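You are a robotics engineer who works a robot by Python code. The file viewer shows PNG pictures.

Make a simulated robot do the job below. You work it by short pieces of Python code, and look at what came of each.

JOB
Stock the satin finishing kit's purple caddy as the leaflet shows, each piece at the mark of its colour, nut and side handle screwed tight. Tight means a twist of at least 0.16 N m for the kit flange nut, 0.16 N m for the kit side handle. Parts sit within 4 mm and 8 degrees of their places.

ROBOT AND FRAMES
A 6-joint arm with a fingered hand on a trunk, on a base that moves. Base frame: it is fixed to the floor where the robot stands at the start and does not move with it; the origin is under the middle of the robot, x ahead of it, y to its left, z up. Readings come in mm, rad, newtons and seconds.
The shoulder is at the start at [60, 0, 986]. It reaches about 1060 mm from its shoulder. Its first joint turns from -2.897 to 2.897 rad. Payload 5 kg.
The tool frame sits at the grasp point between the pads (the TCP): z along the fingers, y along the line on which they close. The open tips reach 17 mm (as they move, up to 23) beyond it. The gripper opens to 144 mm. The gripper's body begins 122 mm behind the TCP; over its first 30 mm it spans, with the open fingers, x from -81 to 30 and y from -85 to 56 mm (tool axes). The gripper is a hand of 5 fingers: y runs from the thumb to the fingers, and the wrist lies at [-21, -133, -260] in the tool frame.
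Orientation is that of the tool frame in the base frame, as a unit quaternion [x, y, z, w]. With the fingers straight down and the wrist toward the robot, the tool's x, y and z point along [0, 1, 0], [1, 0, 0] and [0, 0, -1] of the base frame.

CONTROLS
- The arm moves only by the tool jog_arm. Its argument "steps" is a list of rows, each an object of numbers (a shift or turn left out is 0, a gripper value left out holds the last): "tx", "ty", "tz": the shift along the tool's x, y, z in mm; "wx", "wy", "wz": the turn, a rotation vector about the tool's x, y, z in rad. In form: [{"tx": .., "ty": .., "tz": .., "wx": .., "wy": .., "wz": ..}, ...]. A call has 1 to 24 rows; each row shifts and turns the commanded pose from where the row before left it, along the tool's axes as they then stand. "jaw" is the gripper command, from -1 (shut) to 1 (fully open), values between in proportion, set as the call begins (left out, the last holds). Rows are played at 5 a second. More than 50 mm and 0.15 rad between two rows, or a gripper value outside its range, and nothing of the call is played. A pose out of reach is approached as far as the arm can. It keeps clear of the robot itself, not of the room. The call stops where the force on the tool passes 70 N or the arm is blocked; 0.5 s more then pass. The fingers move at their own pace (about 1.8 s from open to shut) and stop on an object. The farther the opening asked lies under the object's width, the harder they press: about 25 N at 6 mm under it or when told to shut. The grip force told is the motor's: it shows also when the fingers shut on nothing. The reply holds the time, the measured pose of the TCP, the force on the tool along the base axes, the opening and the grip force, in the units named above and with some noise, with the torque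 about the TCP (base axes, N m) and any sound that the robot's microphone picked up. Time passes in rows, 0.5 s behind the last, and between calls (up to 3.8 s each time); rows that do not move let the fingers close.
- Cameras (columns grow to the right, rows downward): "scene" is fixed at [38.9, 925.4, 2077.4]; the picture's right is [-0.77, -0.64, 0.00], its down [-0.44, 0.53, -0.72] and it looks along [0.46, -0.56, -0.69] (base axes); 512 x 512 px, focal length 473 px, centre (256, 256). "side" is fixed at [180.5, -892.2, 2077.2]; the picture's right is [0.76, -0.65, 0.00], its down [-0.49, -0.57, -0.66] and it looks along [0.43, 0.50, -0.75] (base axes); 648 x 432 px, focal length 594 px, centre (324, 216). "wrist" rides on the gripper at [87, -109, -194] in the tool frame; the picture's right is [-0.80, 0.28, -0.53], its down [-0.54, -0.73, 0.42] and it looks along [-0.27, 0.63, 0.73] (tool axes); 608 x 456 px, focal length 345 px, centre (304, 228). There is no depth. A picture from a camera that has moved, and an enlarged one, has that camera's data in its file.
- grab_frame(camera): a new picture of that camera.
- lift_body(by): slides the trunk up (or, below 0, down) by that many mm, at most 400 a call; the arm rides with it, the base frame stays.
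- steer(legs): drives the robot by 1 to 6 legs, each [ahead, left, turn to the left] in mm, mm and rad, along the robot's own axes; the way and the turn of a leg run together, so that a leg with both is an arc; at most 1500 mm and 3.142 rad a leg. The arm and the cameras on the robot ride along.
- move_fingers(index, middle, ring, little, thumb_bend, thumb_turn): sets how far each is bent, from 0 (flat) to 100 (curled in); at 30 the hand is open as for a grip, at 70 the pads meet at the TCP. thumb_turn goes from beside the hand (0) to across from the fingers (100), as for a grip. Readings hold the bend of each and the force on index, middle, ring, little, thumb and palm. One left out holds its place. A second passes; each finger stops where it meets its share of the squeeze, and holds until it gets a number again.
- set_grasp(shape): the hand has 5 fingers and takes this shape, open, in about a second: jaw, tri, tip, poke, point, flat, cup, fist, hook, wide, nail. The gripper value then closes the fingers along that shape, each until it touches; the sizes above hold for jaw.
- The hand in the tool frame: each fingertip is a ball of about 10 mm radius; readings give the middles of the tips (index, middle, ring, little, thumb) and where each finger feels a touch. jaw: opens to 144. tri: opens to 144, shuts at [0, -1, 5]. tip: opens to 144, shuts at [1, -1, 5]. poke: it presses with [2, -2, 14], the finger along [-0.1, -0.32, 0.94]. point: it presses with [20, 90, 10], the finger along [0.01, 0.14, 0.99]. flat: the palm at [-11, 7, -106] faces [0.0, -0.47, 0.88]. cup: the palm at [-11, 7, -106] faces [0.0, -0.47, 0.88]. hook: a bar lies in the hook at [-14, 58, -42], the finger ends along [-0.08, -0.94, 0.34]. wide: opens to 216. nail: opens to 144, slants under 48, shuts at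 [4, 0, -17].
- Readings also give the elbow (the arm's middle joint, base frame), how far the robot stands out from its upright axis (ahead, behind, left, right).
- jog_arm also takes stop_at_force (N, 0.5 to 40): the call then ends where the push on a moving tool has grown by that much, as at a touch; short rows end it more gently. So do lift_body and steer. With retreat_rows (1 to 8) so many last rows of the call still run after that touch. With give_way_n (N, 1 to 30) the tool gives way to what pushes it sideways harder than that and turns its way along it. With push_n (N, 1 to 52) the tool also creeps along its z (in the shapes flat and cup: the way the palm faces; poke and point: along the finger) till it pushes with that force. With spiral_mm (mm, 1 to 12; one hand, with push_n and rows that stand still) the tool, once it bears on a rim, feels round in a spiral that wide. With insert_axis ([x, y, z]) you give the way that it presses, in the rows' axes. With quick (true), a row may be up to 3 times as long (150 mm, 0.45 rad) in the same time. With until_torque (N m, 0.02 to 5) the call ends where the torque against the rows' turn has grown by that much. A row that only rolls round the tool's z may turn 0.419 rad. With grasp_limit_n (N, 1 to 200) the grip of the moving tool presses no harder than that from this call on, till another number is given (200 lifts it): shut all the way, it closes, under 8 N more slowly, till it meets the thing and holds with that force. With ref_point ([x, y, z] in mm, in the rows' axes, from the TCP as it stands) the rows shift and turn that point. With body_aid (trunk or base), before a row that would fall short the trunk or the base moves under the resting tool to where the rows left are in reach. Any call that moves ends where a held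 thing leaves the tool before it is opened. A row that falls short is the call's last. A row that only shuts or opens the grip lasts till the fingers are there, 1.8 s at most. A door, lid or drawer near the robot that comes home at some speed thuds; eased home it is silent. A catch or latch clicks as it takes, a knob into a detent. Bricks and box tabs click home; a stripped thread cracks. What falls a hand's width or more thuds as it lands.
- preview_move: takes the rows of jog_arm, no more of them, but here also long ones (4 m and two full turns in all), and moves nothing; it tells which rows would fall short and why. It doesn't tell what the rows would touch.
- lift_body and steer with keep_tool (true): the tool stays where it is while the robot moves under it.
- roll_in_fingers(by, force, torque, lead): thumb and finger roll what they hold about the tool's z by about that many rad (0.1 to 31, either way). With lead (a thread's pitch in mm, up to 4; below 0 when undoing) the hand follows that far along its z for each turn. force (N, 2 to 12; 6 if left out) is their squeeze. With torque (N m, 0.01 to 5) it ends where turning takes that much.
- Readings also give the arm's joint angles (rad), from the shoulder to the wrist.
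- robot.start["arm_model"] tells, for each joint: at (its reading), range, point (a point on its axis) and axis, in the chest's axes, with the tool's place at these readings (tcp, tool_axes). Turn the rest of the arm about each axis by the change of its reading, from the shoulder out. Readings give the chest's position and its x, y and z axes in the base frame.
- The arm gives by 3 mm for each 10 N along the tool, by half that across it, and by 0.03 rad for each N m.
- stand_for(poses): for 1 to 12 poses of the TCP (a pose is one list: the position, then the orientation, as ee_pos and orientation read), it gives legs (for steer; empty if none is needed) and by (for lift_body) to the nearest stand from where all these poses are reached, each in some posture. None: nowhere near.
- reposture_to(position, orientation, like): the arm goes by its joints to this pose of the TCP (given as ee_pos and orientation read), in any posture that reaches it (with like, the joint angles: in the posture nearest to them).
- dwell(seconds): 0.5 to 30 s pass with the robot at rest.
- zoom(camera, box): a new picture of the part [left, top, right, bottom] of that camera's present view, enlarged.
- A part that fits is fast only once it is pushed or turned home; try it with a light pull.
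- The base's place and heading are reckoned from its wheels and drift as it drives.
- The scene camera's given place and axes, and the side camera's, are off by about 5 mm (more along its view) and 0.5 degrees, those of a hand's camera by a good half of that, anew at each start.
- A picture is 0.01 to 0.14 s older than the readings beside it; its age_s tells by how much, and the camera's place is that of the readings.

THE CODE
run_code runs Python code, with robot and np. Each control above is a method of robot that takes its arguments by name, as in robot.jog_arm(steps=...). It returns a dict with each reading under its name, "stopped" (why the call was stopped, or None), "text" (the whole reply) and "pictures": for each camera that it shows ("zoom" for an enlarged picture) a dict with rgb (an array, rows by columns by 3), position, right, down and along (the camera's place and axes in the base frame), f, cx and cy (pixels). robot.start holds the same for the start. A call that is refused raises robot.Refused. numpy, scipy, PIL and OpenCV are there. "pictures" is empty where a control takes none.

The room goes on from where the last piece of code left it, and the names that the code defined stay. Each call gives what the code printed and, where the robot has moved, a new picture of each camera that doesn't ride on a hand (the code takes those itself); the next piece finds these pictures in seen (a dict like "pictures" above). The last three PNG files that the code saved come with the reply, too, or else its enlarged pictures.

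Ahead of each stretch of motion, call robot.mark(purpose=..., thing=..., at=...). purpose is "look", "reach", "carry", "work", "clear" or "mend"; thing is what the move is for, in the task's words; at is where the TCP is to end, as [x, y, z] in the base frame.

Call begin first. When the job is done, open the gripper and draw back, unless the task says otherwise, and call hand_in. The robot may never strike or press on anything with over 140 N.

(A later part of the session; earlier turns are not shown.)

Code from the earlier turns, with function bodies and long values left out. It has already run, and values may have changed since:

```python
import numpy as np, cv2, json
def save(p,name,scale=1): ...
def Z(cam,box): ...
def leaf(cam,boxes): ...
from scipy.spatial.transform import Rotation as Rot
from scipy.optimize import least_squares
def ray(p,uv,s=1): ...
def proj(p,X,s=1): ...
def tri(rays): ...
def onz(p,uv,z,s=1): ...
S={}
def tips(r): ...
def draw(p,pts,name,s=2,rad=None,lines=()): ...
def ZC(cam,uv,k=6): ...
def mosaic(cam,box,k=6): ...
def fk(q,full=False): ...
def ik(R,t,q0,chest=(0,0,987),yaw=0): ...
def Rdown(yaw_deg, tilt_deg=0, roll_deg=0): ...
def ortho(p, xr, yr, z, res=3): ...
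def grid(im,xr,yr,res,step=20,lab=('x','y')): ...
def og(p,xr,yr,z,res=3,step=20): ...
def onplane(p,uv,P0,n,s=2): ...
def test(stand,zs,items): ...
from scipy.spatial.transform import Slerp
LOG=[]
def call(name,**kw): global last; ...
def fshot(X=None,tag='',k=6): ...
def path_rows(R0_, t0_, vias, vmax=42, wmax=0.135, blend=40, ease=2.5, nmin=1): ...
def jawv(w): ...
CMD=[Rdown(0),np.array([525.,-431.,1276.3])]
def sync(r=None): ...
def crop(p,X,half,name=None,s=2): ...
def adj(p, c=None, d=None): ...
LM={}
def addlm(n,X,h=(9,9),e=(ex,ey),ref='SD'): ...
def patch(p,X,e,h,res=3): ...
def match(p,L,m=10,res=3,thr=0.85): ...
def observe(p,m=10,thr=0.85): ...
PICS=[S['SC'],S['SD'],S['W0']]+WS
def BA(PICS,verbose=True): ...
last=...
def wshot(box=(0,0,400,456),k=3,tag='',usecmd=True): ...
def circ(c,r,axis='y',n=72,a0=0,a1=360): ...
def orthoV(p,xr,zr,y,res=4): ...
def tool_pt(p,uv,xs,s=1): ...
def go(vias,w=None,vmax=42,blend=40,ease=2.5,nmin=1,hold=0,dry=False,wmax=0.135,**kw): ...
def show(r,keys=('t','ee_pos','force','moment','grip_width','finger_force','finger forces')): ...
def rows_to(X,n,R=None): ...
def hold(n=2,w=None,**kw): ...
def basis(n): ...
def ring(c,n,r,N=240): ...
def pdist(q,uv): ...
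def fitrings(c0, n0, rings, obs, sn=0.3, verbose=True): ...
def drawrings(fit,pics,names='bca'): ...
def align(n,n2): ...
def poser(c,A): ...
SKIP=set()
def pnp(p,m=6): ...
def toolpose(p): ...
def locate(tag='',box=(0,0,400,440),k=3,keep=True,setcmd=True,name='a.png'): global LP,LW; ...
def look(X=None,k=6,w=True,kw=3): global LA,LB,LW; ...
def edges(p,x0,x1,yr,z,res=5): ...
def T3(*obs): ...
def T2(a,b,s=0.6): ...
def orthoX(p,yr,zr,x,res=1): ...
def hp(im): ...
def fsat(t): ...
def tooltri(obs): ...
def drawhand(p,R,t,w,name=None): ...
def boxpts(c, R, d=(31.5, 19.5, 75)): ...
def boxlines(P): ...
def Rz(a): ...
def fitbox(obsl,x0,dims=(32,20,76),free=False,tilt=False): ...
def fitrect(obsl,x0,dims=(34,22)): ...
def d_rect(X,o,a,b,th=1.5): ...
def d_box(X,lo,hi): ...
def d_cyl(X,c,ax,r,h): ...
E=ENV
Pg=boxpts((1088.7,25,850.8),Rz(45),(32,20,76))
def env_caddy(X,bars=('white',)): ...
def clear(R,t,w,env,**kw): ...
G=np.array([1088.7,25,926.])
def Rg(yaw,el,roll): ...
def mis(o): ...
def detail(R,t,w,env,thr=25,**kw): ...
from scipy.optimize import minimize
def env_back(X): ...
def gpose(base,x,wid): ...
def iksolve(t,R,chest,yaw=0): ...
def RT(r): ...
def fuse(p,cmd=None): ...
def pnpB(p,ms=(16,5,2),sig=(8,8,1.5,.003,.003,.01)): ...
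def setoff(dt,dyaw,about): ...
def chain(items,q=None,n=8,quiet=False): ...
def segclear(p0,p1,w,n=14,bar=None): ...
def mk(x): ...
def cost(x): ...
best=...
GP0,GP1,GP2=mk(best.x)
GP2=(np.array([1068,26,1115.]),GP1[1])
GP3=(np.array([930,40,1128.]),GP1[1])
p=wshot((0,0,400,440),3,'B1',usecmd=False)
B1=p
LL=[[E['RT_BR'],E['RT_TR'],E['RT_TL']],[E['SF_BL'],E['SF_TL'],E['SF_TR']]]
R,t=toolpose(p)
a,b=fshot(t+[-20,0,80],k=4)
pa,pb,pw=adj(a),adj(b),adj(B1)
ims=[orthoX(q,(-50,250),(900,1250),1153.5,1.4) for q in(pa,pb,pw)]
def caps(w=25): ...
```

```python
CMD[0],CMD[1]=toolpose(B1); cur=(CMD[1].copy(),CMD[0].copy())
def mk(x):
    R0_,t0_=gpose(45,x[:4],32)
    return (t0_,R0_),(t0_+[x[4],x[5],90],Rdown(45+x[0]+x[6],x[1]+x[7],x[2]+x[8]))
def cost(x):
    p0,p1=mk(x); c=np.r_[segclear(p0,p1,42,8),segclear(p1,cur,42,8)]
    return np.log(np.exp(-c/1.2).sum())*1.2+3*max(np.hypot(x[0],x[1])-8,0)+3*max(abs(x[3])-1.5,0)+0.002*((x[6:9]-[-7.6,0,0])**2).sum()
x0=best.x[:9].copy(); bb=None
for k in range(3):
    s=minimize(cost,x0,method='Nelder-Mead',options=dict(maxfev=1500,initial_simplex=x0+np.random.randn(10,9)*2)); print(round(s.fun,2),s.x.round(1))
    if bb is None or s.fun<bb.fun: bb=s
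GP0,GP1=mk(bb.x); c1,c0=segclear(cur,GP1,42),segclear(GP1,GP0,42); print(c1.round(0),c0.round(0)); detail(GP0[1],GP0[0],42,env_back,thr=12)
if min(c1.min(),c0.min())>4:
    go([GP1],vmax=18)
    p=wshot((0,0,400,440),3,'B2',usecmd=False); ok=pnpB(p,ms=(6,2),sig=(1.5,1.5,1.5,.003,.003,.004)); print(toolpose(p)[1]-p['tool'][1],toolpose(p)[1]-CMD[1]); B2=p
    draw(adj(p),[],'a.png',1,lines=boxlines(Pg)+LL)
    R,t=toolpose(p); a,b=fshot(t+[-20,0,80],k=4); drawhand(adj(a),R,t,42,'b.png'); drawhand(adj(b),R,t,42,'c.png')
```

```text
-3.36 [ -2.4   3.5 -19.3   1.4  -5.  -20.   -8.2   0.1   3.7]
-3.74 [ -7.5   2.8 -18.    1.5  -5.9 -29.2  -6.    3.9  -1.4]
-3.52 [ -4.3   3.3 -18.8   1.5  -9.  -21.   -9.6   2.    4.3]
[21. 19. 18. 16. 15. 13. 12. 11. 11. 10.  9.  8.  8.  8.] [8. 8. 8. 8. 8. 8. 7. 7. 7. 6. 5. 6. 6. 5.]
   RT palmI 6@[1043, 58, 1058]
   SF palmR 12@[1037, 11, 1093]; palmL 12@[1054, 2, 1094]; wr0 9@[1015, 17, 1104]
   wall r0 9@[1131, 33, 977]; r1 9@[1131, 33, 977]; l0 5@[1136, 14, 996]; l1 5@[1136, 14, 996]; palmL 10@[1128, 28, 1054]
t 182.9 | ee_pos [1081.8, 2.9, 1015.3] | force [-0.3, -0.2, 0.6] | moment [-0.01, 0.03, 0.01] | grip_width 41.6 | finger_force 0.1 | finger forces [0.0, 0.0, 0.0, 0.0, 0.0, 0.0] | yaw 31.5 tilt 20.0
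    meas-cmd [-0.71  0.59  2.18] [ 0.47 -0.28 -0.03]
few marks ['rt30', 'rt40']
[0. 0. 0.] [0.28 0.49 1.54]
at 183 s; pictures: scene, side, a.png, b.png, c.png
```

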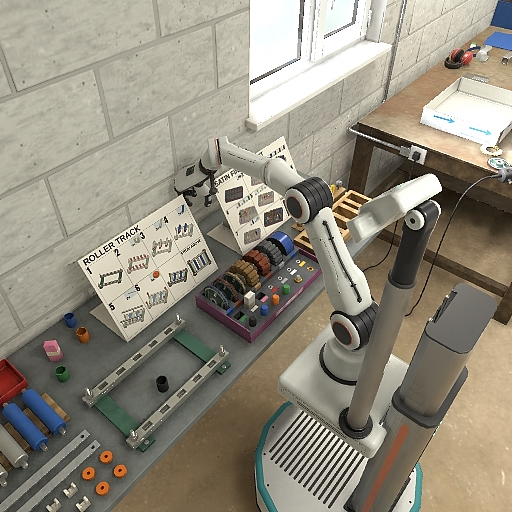

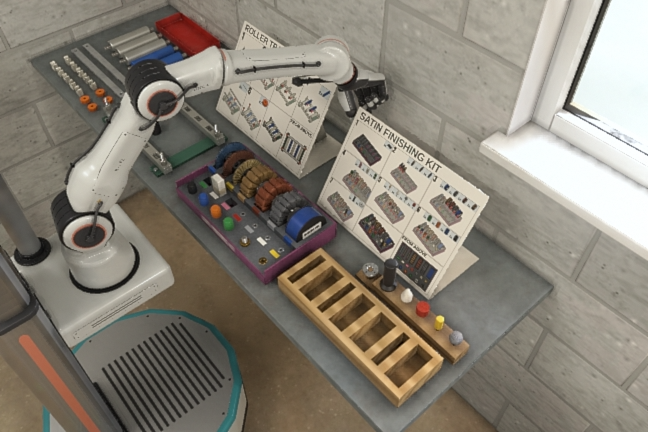

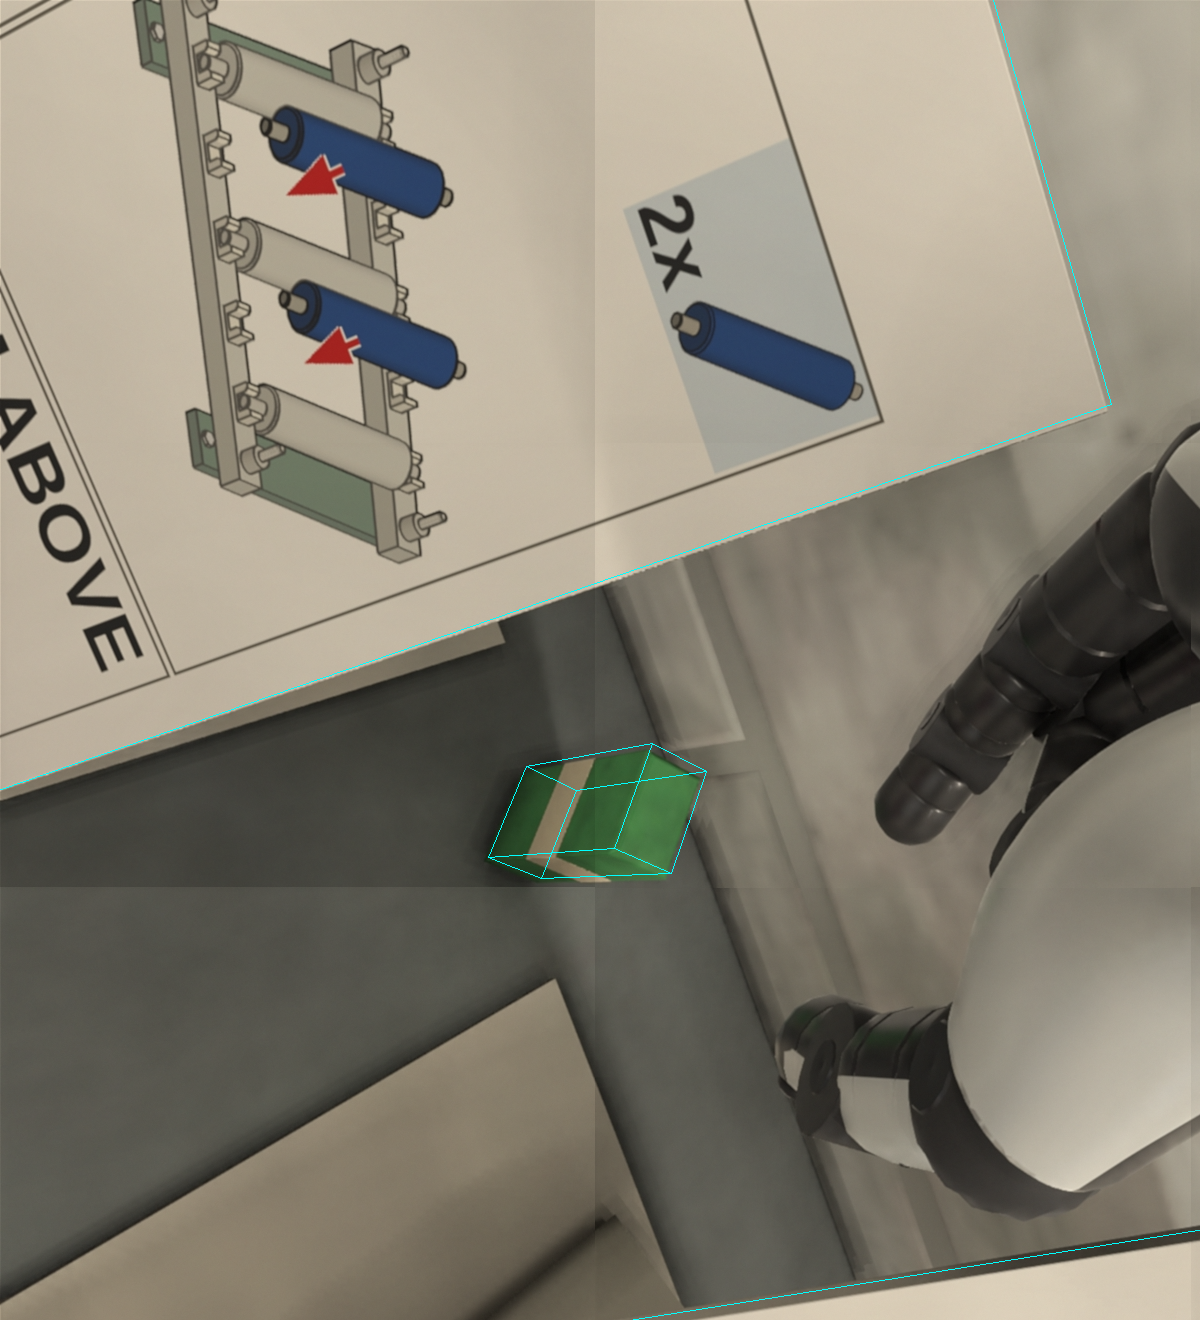

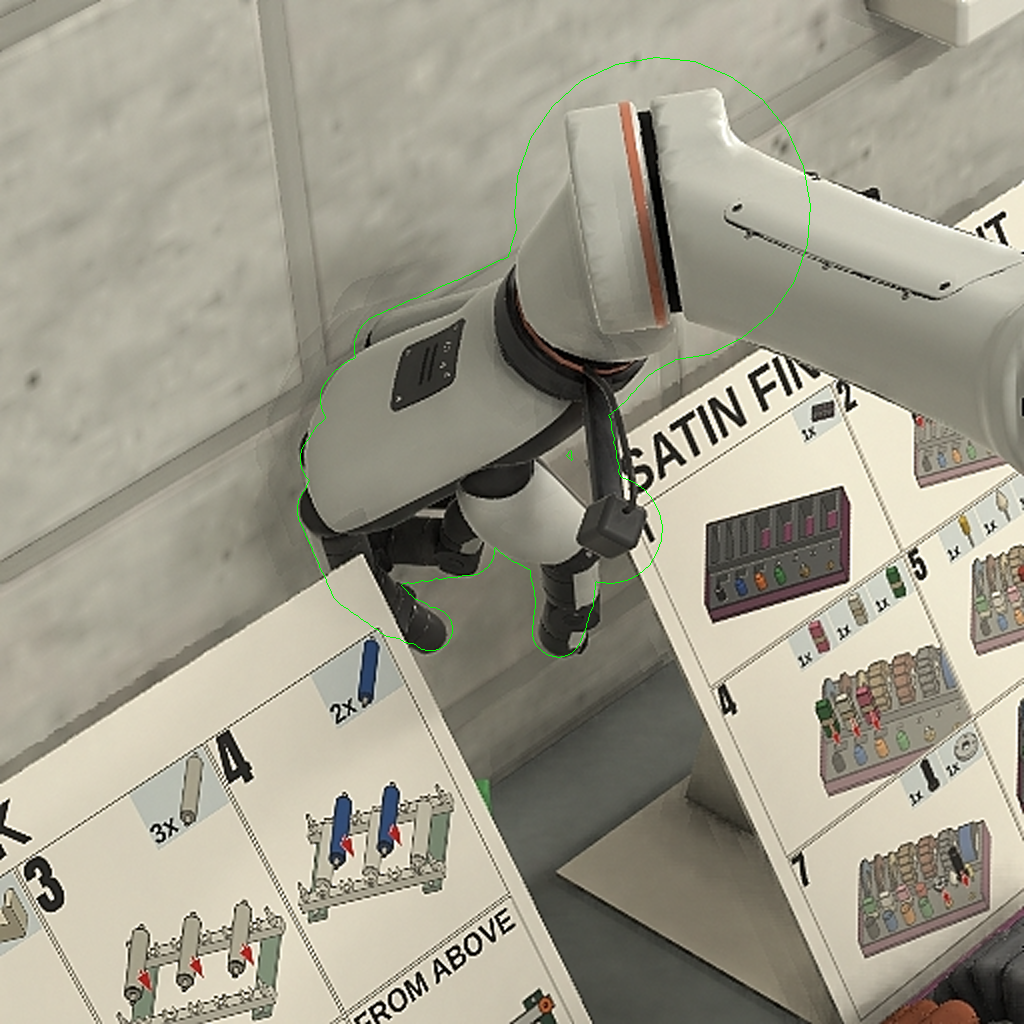

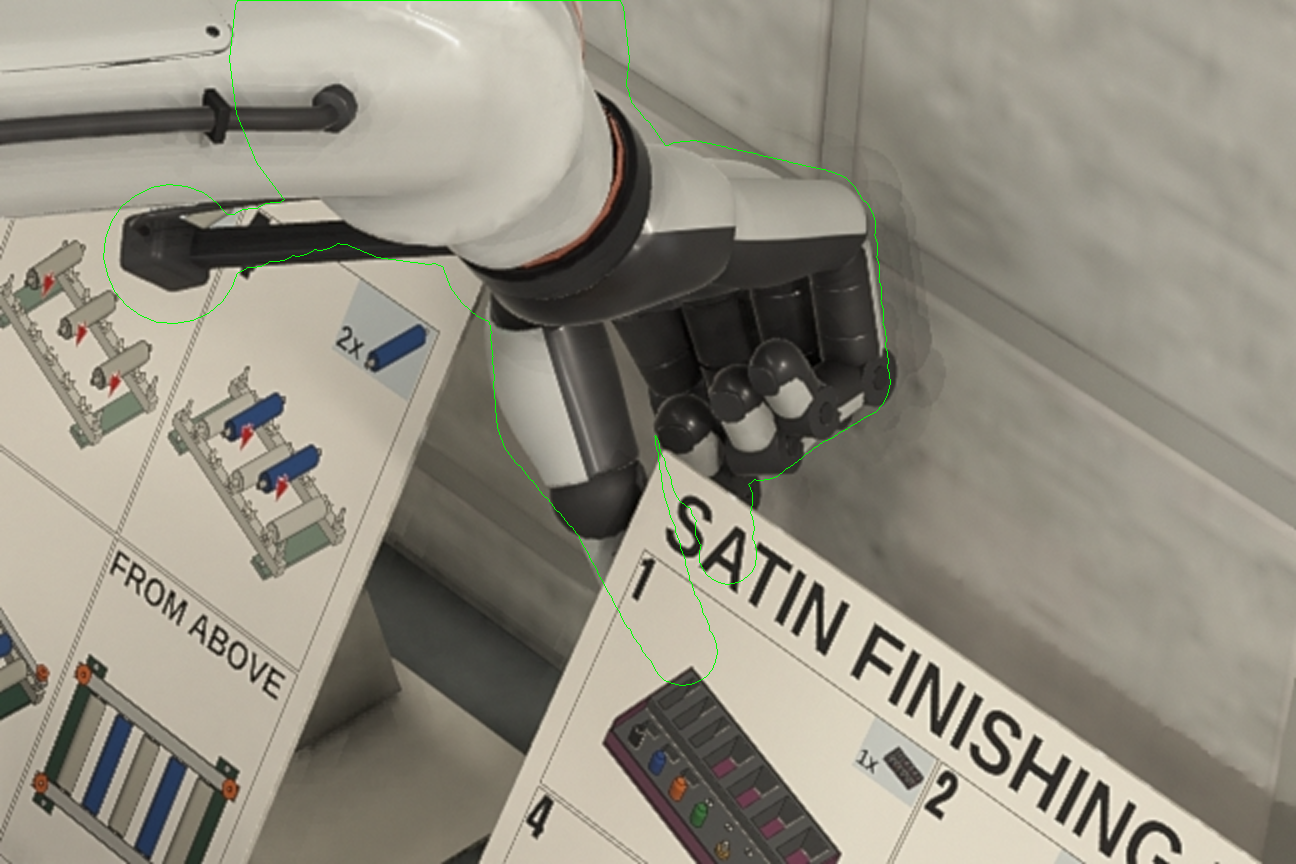

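```python
setoff([0.4,0.6,0],0,[722,146,0])
CMD[0],CMD[1]=toolpose(B2); CMD[1]=CMD[1]+[0.5,1.0,0]
sl=Slerp([0,1],Rot.from_matrix([GP1[1],GP0[1]])); s_=0.72
mid=(GP1[0]+(GP0[0]-GP1[0])*s_,sl(s_).as_matrix())
go([mid],w=47,vmax=12,stop_at_force=4)
p=wshot((0,0,400,440),3,'B3',usecmd=False); p['d']=np.zeros(6); LP=p; B3=p
look(G+[0,0,-25]); draw(LW,[],'a.png',2,lines=boxlines(Pg)); print(proj(LW,Pg,2).round().tolist())
```

```text
t 186.1 | ee_pos [1087.3, 21.2, 948.7] | force [0.0, 0.1, 0.3] | moment [-0.02, -0.01, 0.02] | grip_width 48.8 | finger_force 0.0 | finger forces [0.1, 0.0, 0.1, 0.1, 0.0, 0.0] | yaw 35.6 tilt 19.2
    meas-cmd [ 0.99 -1.56  0.38] [-0.68  0.39 -0.25]
[[403.0, 568.0], [480.0, 364.0], [376.0, 306.0], [291.0, 515.0], [763.0, 569.0], [834.0, 327.0], [726.0, 255.0], [645.0, 505.0]]
at 186 s; pictures: scene, side, b.png, c.png, a.png
```

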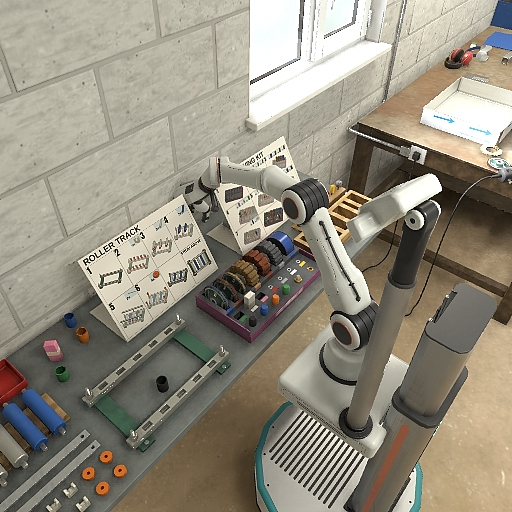

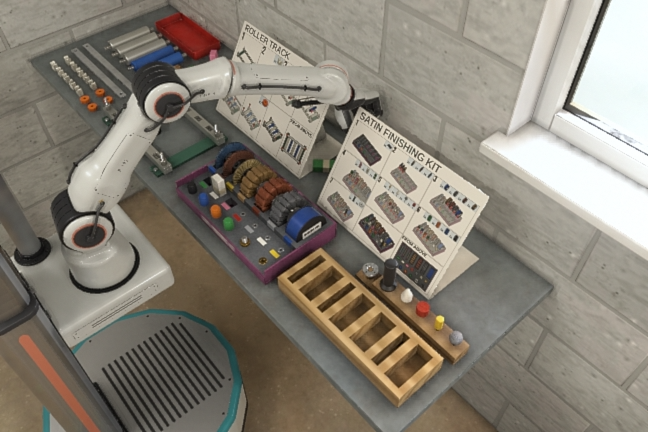

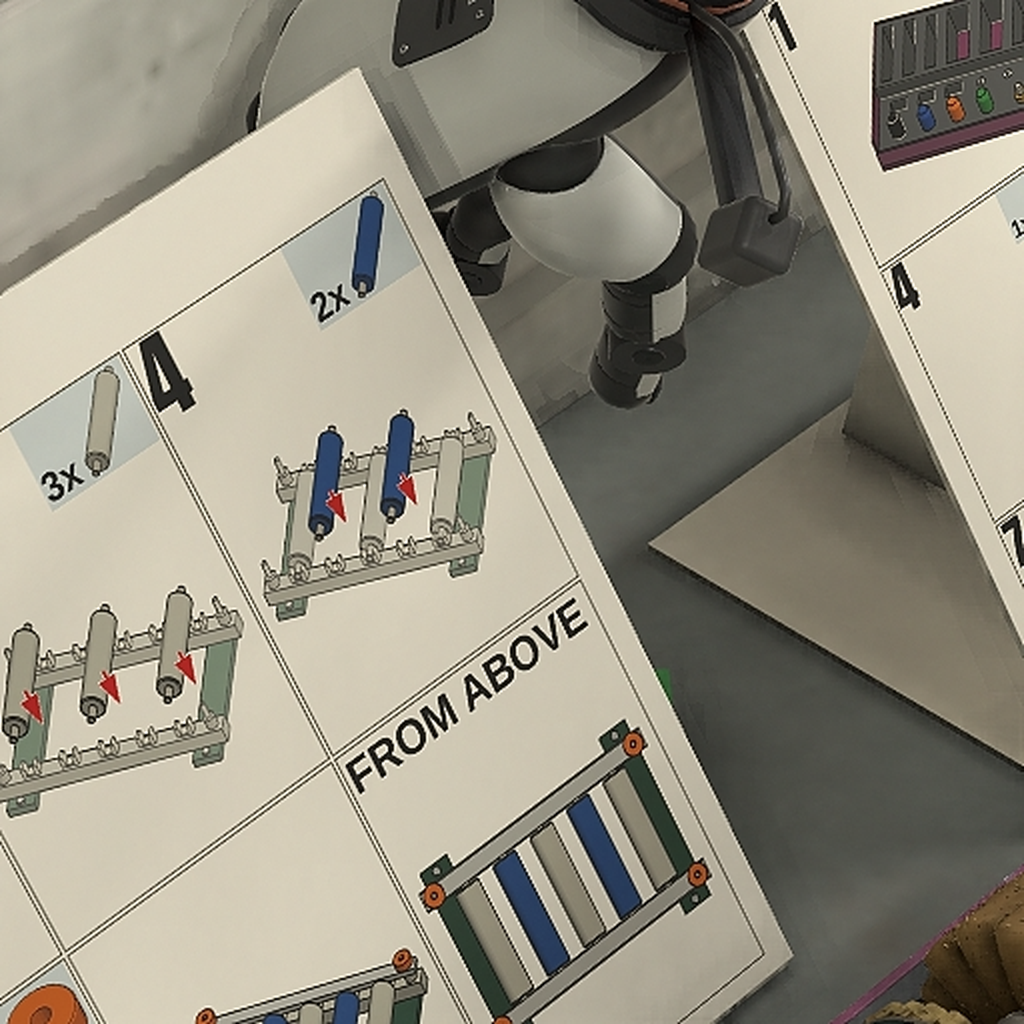

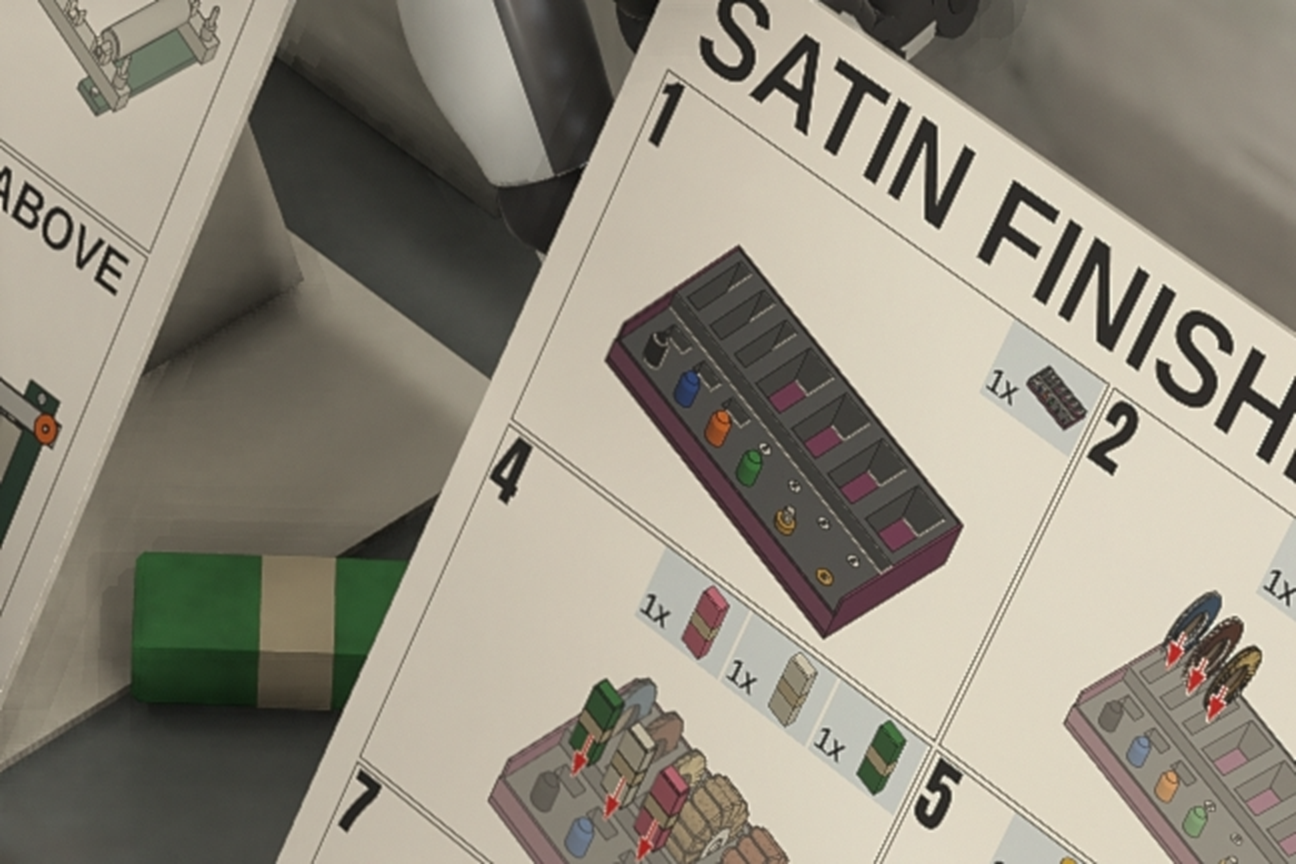

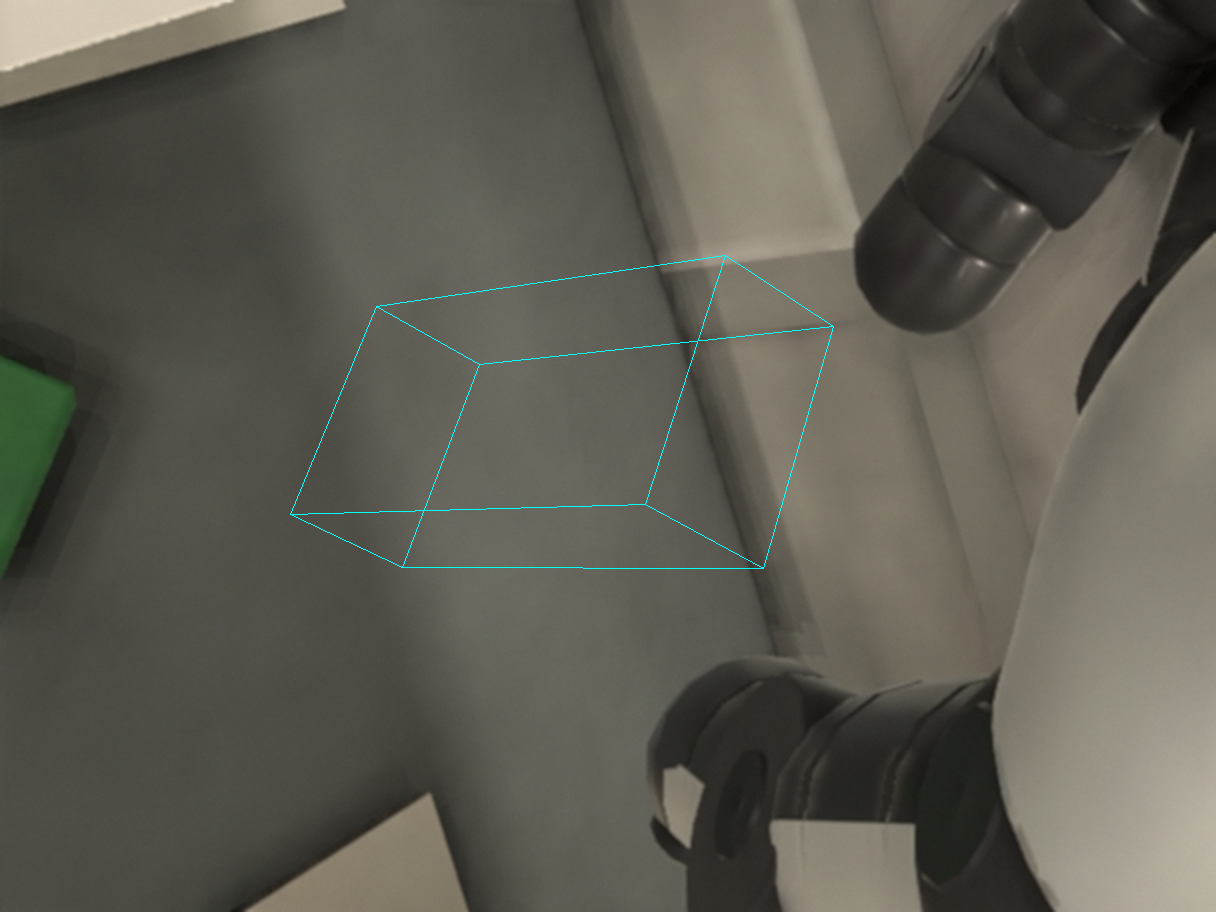

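```python
print(last['text'])
print([ (l[0],l[2].get('text','')[-200:]) for l in LOG[-2:]])
draw(adj(B3),[],'a.png',1,lines=boxlines(Pg)+LL)
a,b=fshot((1010,60,870),k=6); GA,GB=adj(a),adj(b); draw(GB,[],'b.png',2,lines=LL)
print(tips(last))
```

```text
t: 186.1
ee_pos: [1087.3, 21.2, 948.7]
orientation: [0.445, 0.88, -0.109, 0.126]
force: [0.0, 0.1, 0.3]
moment: [-0.02, -0.01, 0.02]
grip_width: 48.8
finger_force: 0.0
shape: tip
bend: [57.0, 93.0, 95.0, 96.0, 57.0, 100.0]
finger forces: [0.1, 0.0, 0.1, 0.1, 0.0, 0.0]
fingertips: [[-0.1, 33.2, 5.2], [-11.4, -5.2, -67.0], [-35.8, -10.4, -77.6], [-52.2, -12.6, -87.9], [0.5, -33.3, 4.3]]
joint angles: [0.206, 0.635, 0.0, 1.312, 0.206, 0.726, -1.389]
elbow: [570.4, 90.1, 1329.5]
joints allow a turn about the tool's z of: [0.349, -0.698]
trunk travel left (down, up): [-475.0, 115.0]
robot x, y, heading: [272.5, 137.1, -0.0]
stands out: [878.0, 319.0, 319.0, 319.0]
chest position: [274.1, 138.3, 1066.9]
chest axes: [[1.0, -0.0009, -0.0017], [0.0009, 1.0, -0.0001], [0.0017, 0.0001, 1.0]]
[('jog_arm', '\nrobot x, y, heading: [272.5, 137.1, -0.0]\nstands out: [874.0, 319.0, 319.0, 319.0]\nchest position: [274.0, 138.2, 1066.9]\nchest axes: [[1.0, -0.0009, -0.0016], [0.0009, 1.0, 0.0], [0.0016, 0.0, 1.0]]'), ('jog_arm', 'x, y, heading: [272.5, 137.1, -0.0]\nstands out: [878.0, 319.0, 319.0, 319.0]\nchest position: [274.1, 138.3, 1066.9]\nchest axes: [[1.0, -0.0009, -0.0017], [0.0009, 1.0, -0.0001], [0.0017, 0.0001, 1.0]]')]
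[[1113.94   35.13  941.17]
 [1080.27   26.28 1016.03]
 [1088.69    8.04 1034.23]
 [1095.     -2.5  1049.36]
 [1059.56   -2.69  947.13]]
at 186 s; pictures: a.png, b.png
```

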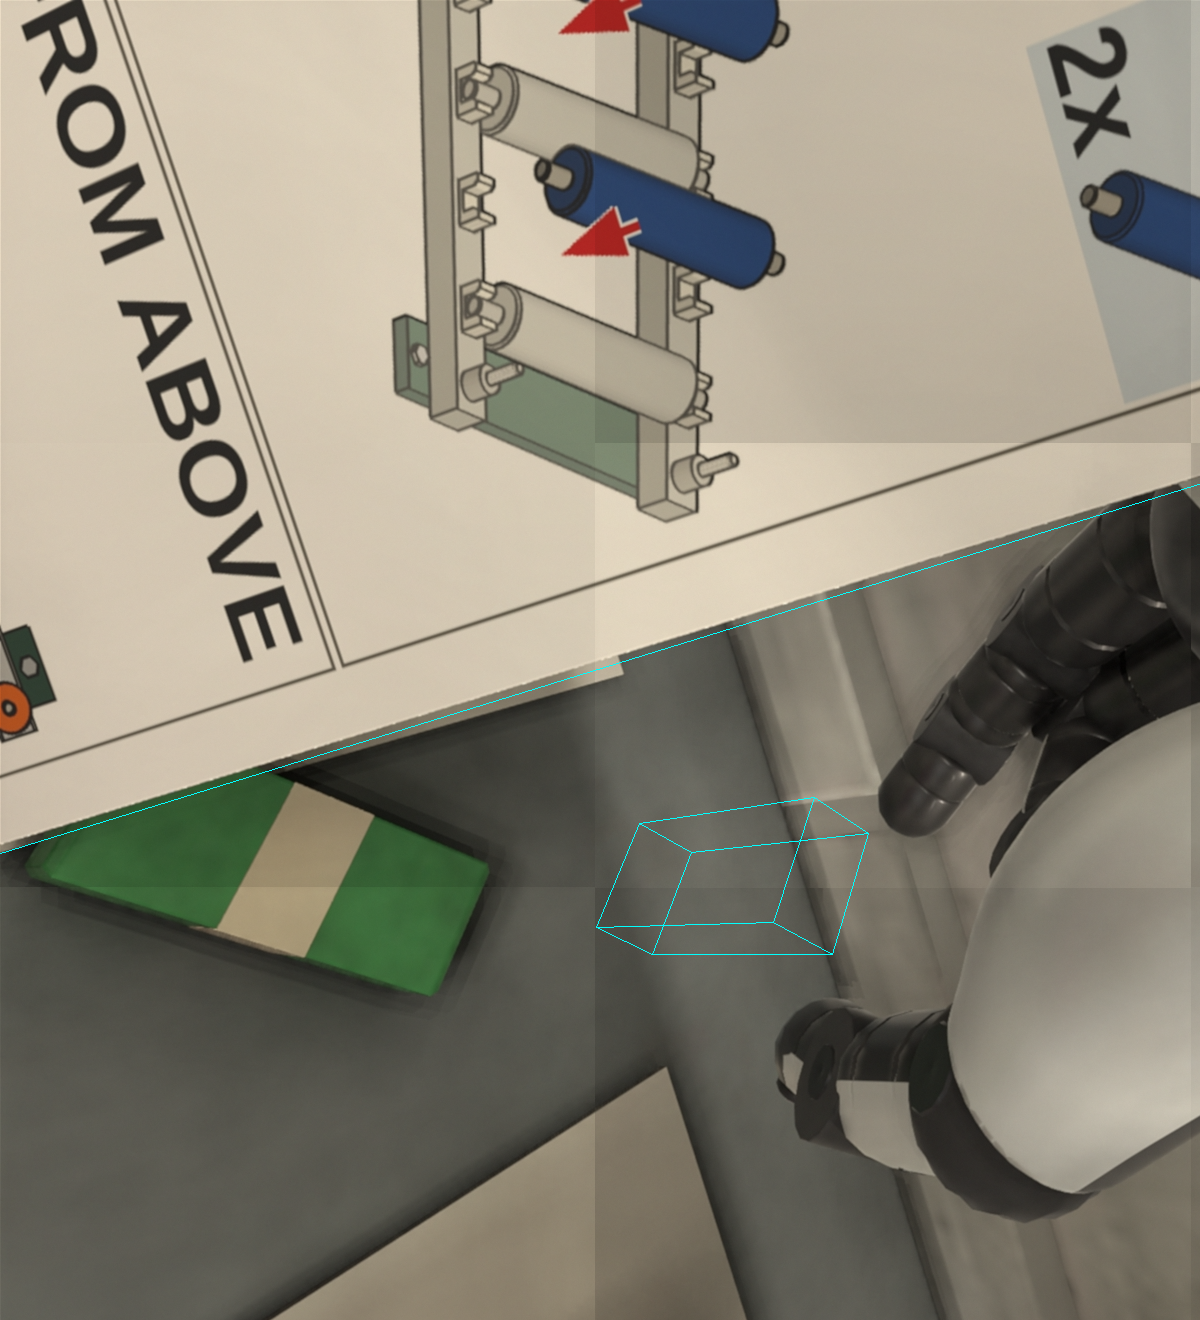

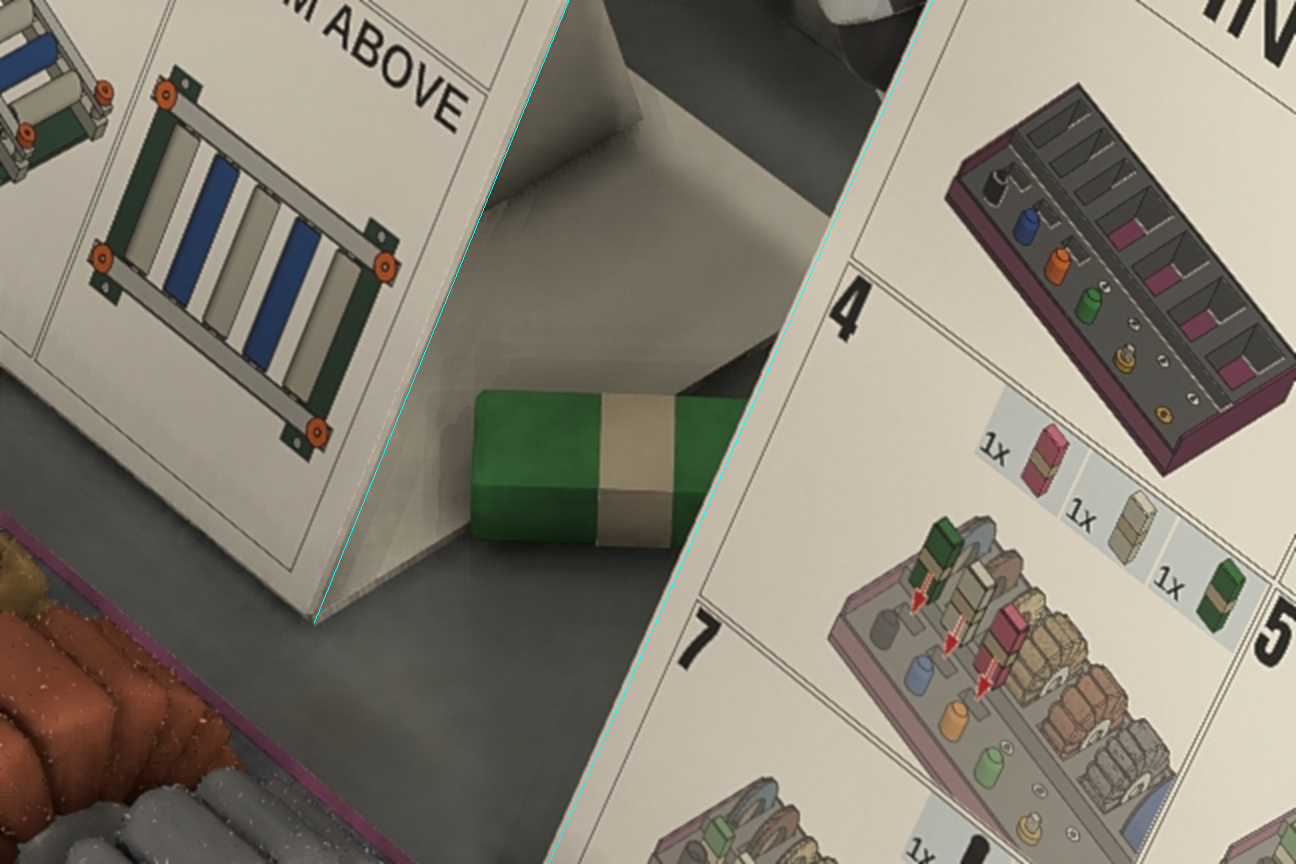

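```python
def fitpts(obsl,c0,R0_,camfree=None):
    def f(x):
        R=Rot.from_rotvec(x[3:6]).as_matrix()@R0_; r=[]
        for p,sc,ob in obsl:
            for loc,uv in ob:
                X=x[:3]+R@np.array(loc,float); r+=list((proj(p,X,sc)-uv)/sc*((X-p['position'])@p['along'])/p['f'])
        return np.array(r)
    s=least_squares(f,np.r_[c0,0,0,0]); R=Rot.from_rotvec(s.x[3:6]).as_matrix()@R0_; print(s.x[:3].round(1),R.T.round(3).tolist(),'res',s.fun.round(1)); return s.x[:3],R
pw=adj(B3)
ow=[((16,-10,0),(490,866)),((-16,-10,0),(433,996)),((16,-10,29),(374,817)),((16,-10,47),(297,783)),((-16,-10,29),(306,957)),((-16,-10,47),(218,926))]
os_=[((16,-10,29),(675,396)),((16,-10,47),(602,394)),((-16,-10,29),(674,490)),((-16,-10,47),(600,487)),((-16,10,29),(671,548)),((-16,10,47),(597,545)),((-16,10,75),(473,538)),((16,-10,75),(478,391))]
R0_=np.c_[[.707,.707,0],[0,0,-1],[-.707,.707,0]]
gc,gR=fitpts([(pw,1,ow),(GB,2,os_)],(1040,50,861),R0_)
Pl=boxpts(gc,gR,(32,20,76)); print(Pl.round(1))
draw(pw,[],'a.png',1,lines=boxlines(Pl)); draw(GB,[],'b.png',2,lines=boxlines(Pl))
print('foot RT',onz(GB,(316,617),853.5,2),onz(GB,(678,394),853.5,2),onz(pw,(622,673),853.5),'foot SF',onz(pw,(667,1067),853.5),onz(pw,(275,1318),853.5))
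```

```text
[1027.8   38.9  857.4] [[0.664, 0.748, 0.016], [-0.017, 0.037, -0.999], [-0.748, 0.663, 0.037]] res [-0.9 -0.6 -0.6  0.  -0.3 -0.2 -0.9  0.  -0.3  0.  -0.5  0.7  0.  -0.1 -0.1 -0.3 -0.2 -0.4 -0.3 -0.3 -0.3 -0.4 -0.2 -0.3  2.2  0.3  2.3 -0.6]
[[1017.3   26.6  867.2]
 [1038.6   50.5  867.7]
 [1038.2   51.2  847.7]
 [1017.    27.3  847.2]
 [ 960.5   77.   870. ]
 [ 981.8  100.9  870.5]
 [ 981.4  101.6  850.5]
 [ 960.2   77.7  850. ]]
foot RT [911.28  79.71 853.5 ] [1028.27   81.67  853.5 ] [1100.5    86.99  853.5 ] foot SF [1076.67  -23.68  853.5 ] [974.08 -24.25 853.5 ]
at 186 s; pictures: a.png, b.png
```

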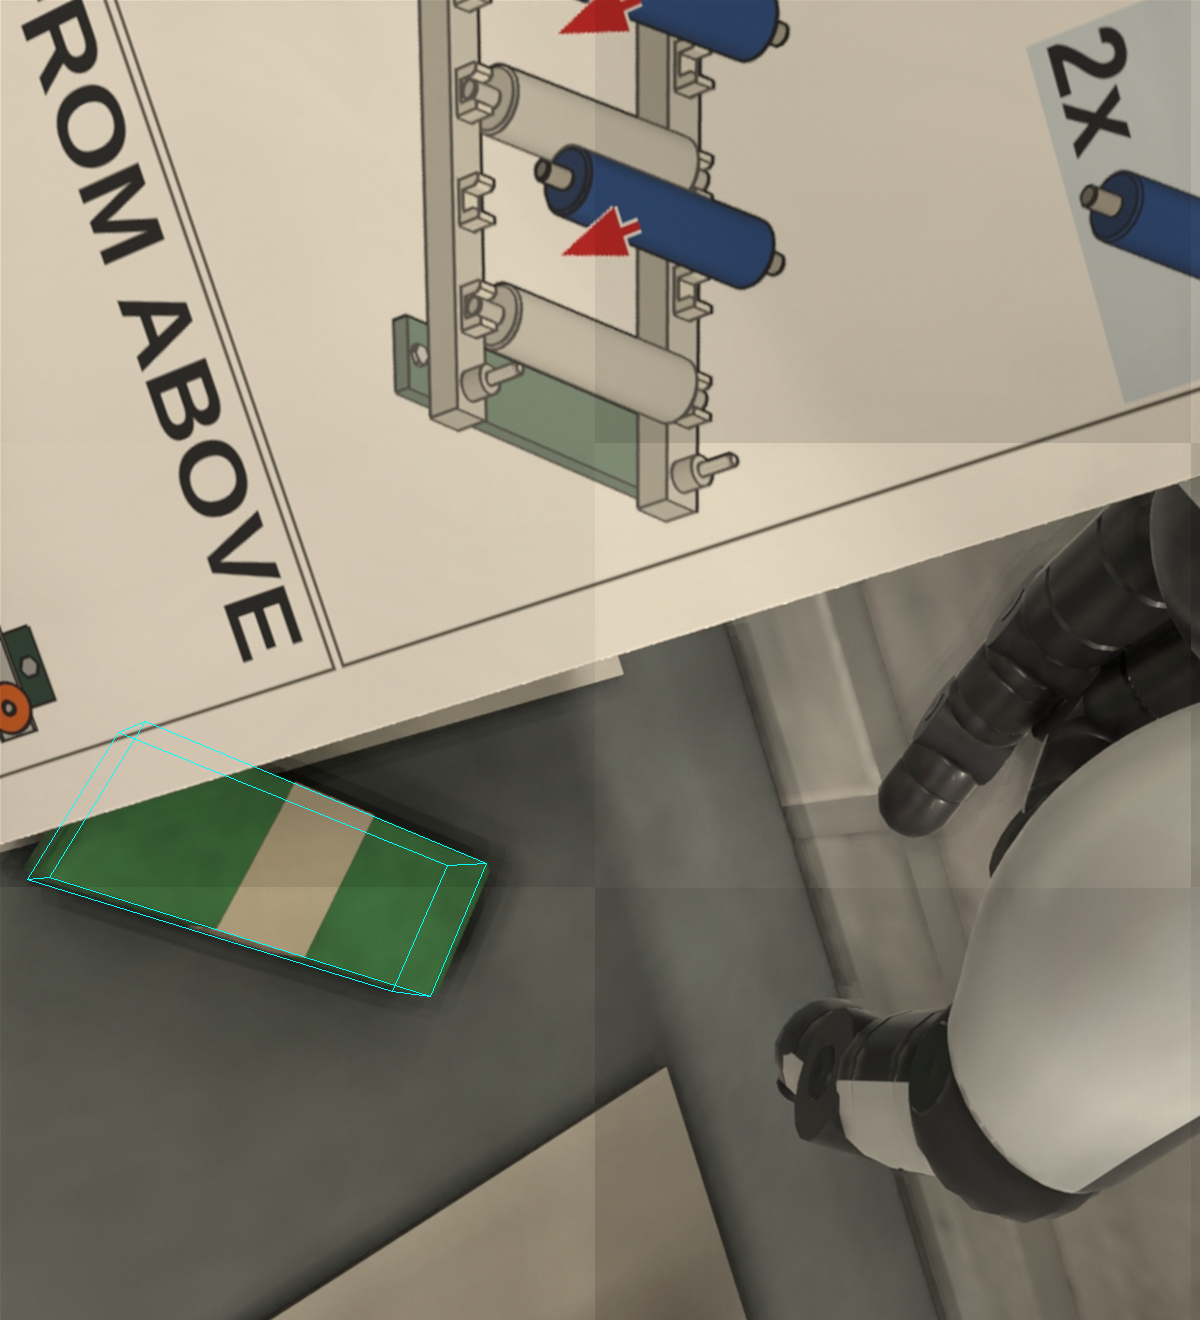

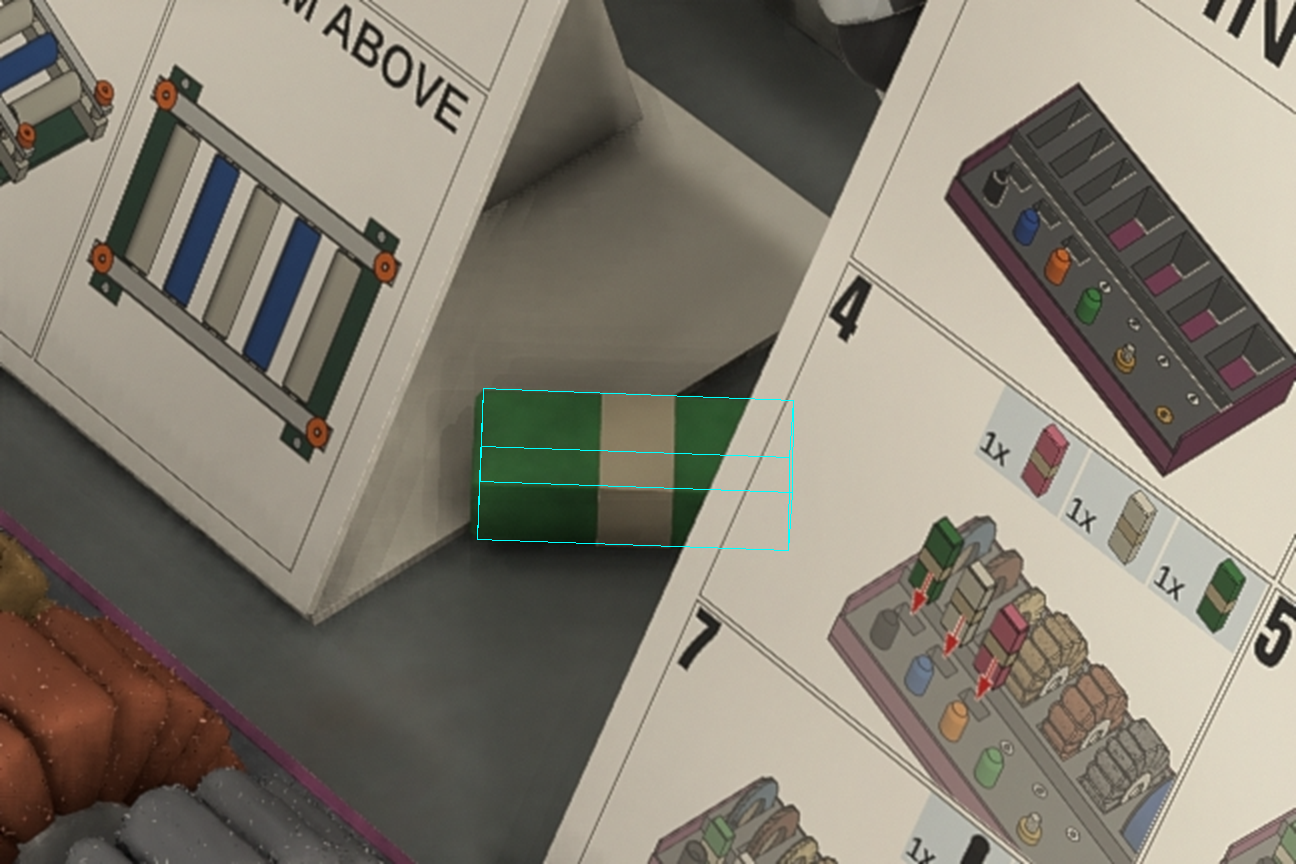

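```python
n_RT=np.cross(E['RT_TL']-E['RT_TR'],E['RT_BR']-E['RT_TR']); n_RT/=np.linalg.norm(n_RT)
print(LM['rt30']['e'],LM['rt30']['h'])
# extra marks on the roller-track leaflet, taken from the located picture B1
S['B1']=B1; S['B2']=B2
e_=LM['rt30']['e']; q=adj(B1)
for i,uv in enumerate([(235,685),(205,655),(340,725),(285,585),(365,610),(245,635),(180,808),(140,785),(275,475),(650,655),(535,595)]):
    X=onplane(q,uv,LM['rt30']['X'],n_RT,1); addlm('g%d'%i,X,(6,6),e_,'B1')
def pnpC(p,ms=(6,2),sig=(1.5,1.5,1.5,.003,.003,.004),only=None):
    p['d']=np.zeros(6) if p.get('d') is None else p['d']
    for mm in ms:
        observe(p,mm); names=[n for n in p['obs'] if n not in SKIP and (n[0]=='g' or n[0]=='x' or sum(n in q.get('obs',()) for q in PICS if q is not p)>=2)]
        if len(names)<2: print('few marks',names); return False
        X=np.array([LM[n]['X'] for n in names]); uv=np.array([p['obs'][n] for n in names])
        def f(d):
            q=adj(p,None,d); dist=(X-q['position'])@q['along']
            return np.r_[d/np.array(sig),((proj(q,X)-uv)*(dist/q['f'])[:,None]/0.2).ravel()]
        s=least_squares(f,p['d'],loss='cauchy',f_scale=2 if mm<10 else 8); p['d']=s.x
    e=np.linalg.norm(s.fun[6:].reshape(-1,2),axis=1)*0.2
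    print('marks',dict(zip(names,e.round(1).tolist())),'d',p['d'][:3],np.degrees(p['d'][3:])); return True
pnpC(B3); pw=adj(B3); print(toolpose(B3)[1],CMD[1])
def f(x):
    R=Rot.from_rotvec(x[3:6]).as_matrix()@gR; r=[]
    for p,sc,ob in [(pw,1,ow),(GB,2,os_[:6])]:
        for loc,uv in ob:
            loc=np.array(loc,float); loc[2]={0:0,29:x[6],47:x[7]}[int(loc[2])]
            X=x[:3]+R@loc; r+=list((proj(p,X,sc)-uv)/sc*((X-p['position'])@p['along'])/p['f'])
    return np.array(r)
s=least_squares(f,np.r_[gc,0,0,0,29,47]); print(s.x.round(2),s.fun.round(1)); gc=s.x[:3]; gR=Rot.from_rotvec(s.x[3:6]).as_matrix()@gR; print(gR.T.round(3))
Pl=boxpts(gc,gR,(32,20,76)); print(Pl.round(1))
```

```text
(array([0.49, 0.  , 0.87]), array([0., 1., 0.])) (20, 20)
marks {'rt20': 0.1, 'rt30': 0.1, 'g0': 0.0, 'g1': 0.1, 'g2': 0.1, 'g3': 0.0, 'g4': 0.1, 'g5': 0.1, 'g6': 0.1, 'g7': 0.0, 'g10': 0.2} d [-1.01 -0.14  0.81] [-0.1  -0.06  0.03]
[1086.84   17.17  949.57] [1085.32   19.1   948.32]
[1028.13   37.69  857.56    0.     -0.     -0.01   29.81   47.74] [-0.  -0.2  0.1  0.2  0.1 -0.2 -0.3 -0.1 -0.1 -0.2 -0.1  0.4  0.3  0.2  0.3 -0.1 -0.1  0.  -0.1  0.  -0.1 -0.1  0.1 -0.1]
[[ 0.67  0.74  0.02]
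 [-0.01  0.04 -1.  ]
 [-0.74  0.67  0.04]]
[[1017.6   25.4  867.2]
 [1038.9   49.2  867.9]
 [1038.7   50.   847.9]
 [1017.3   26.2  847.2]
 [ 961.    76.1  869.9]
 [ 982.4   99.9  870.6]
 [ 982.2  100.7  850.7]
 [ 960.8   76.9  849.9]]
at 186 s; pictures: none, as the robot has not moved
```

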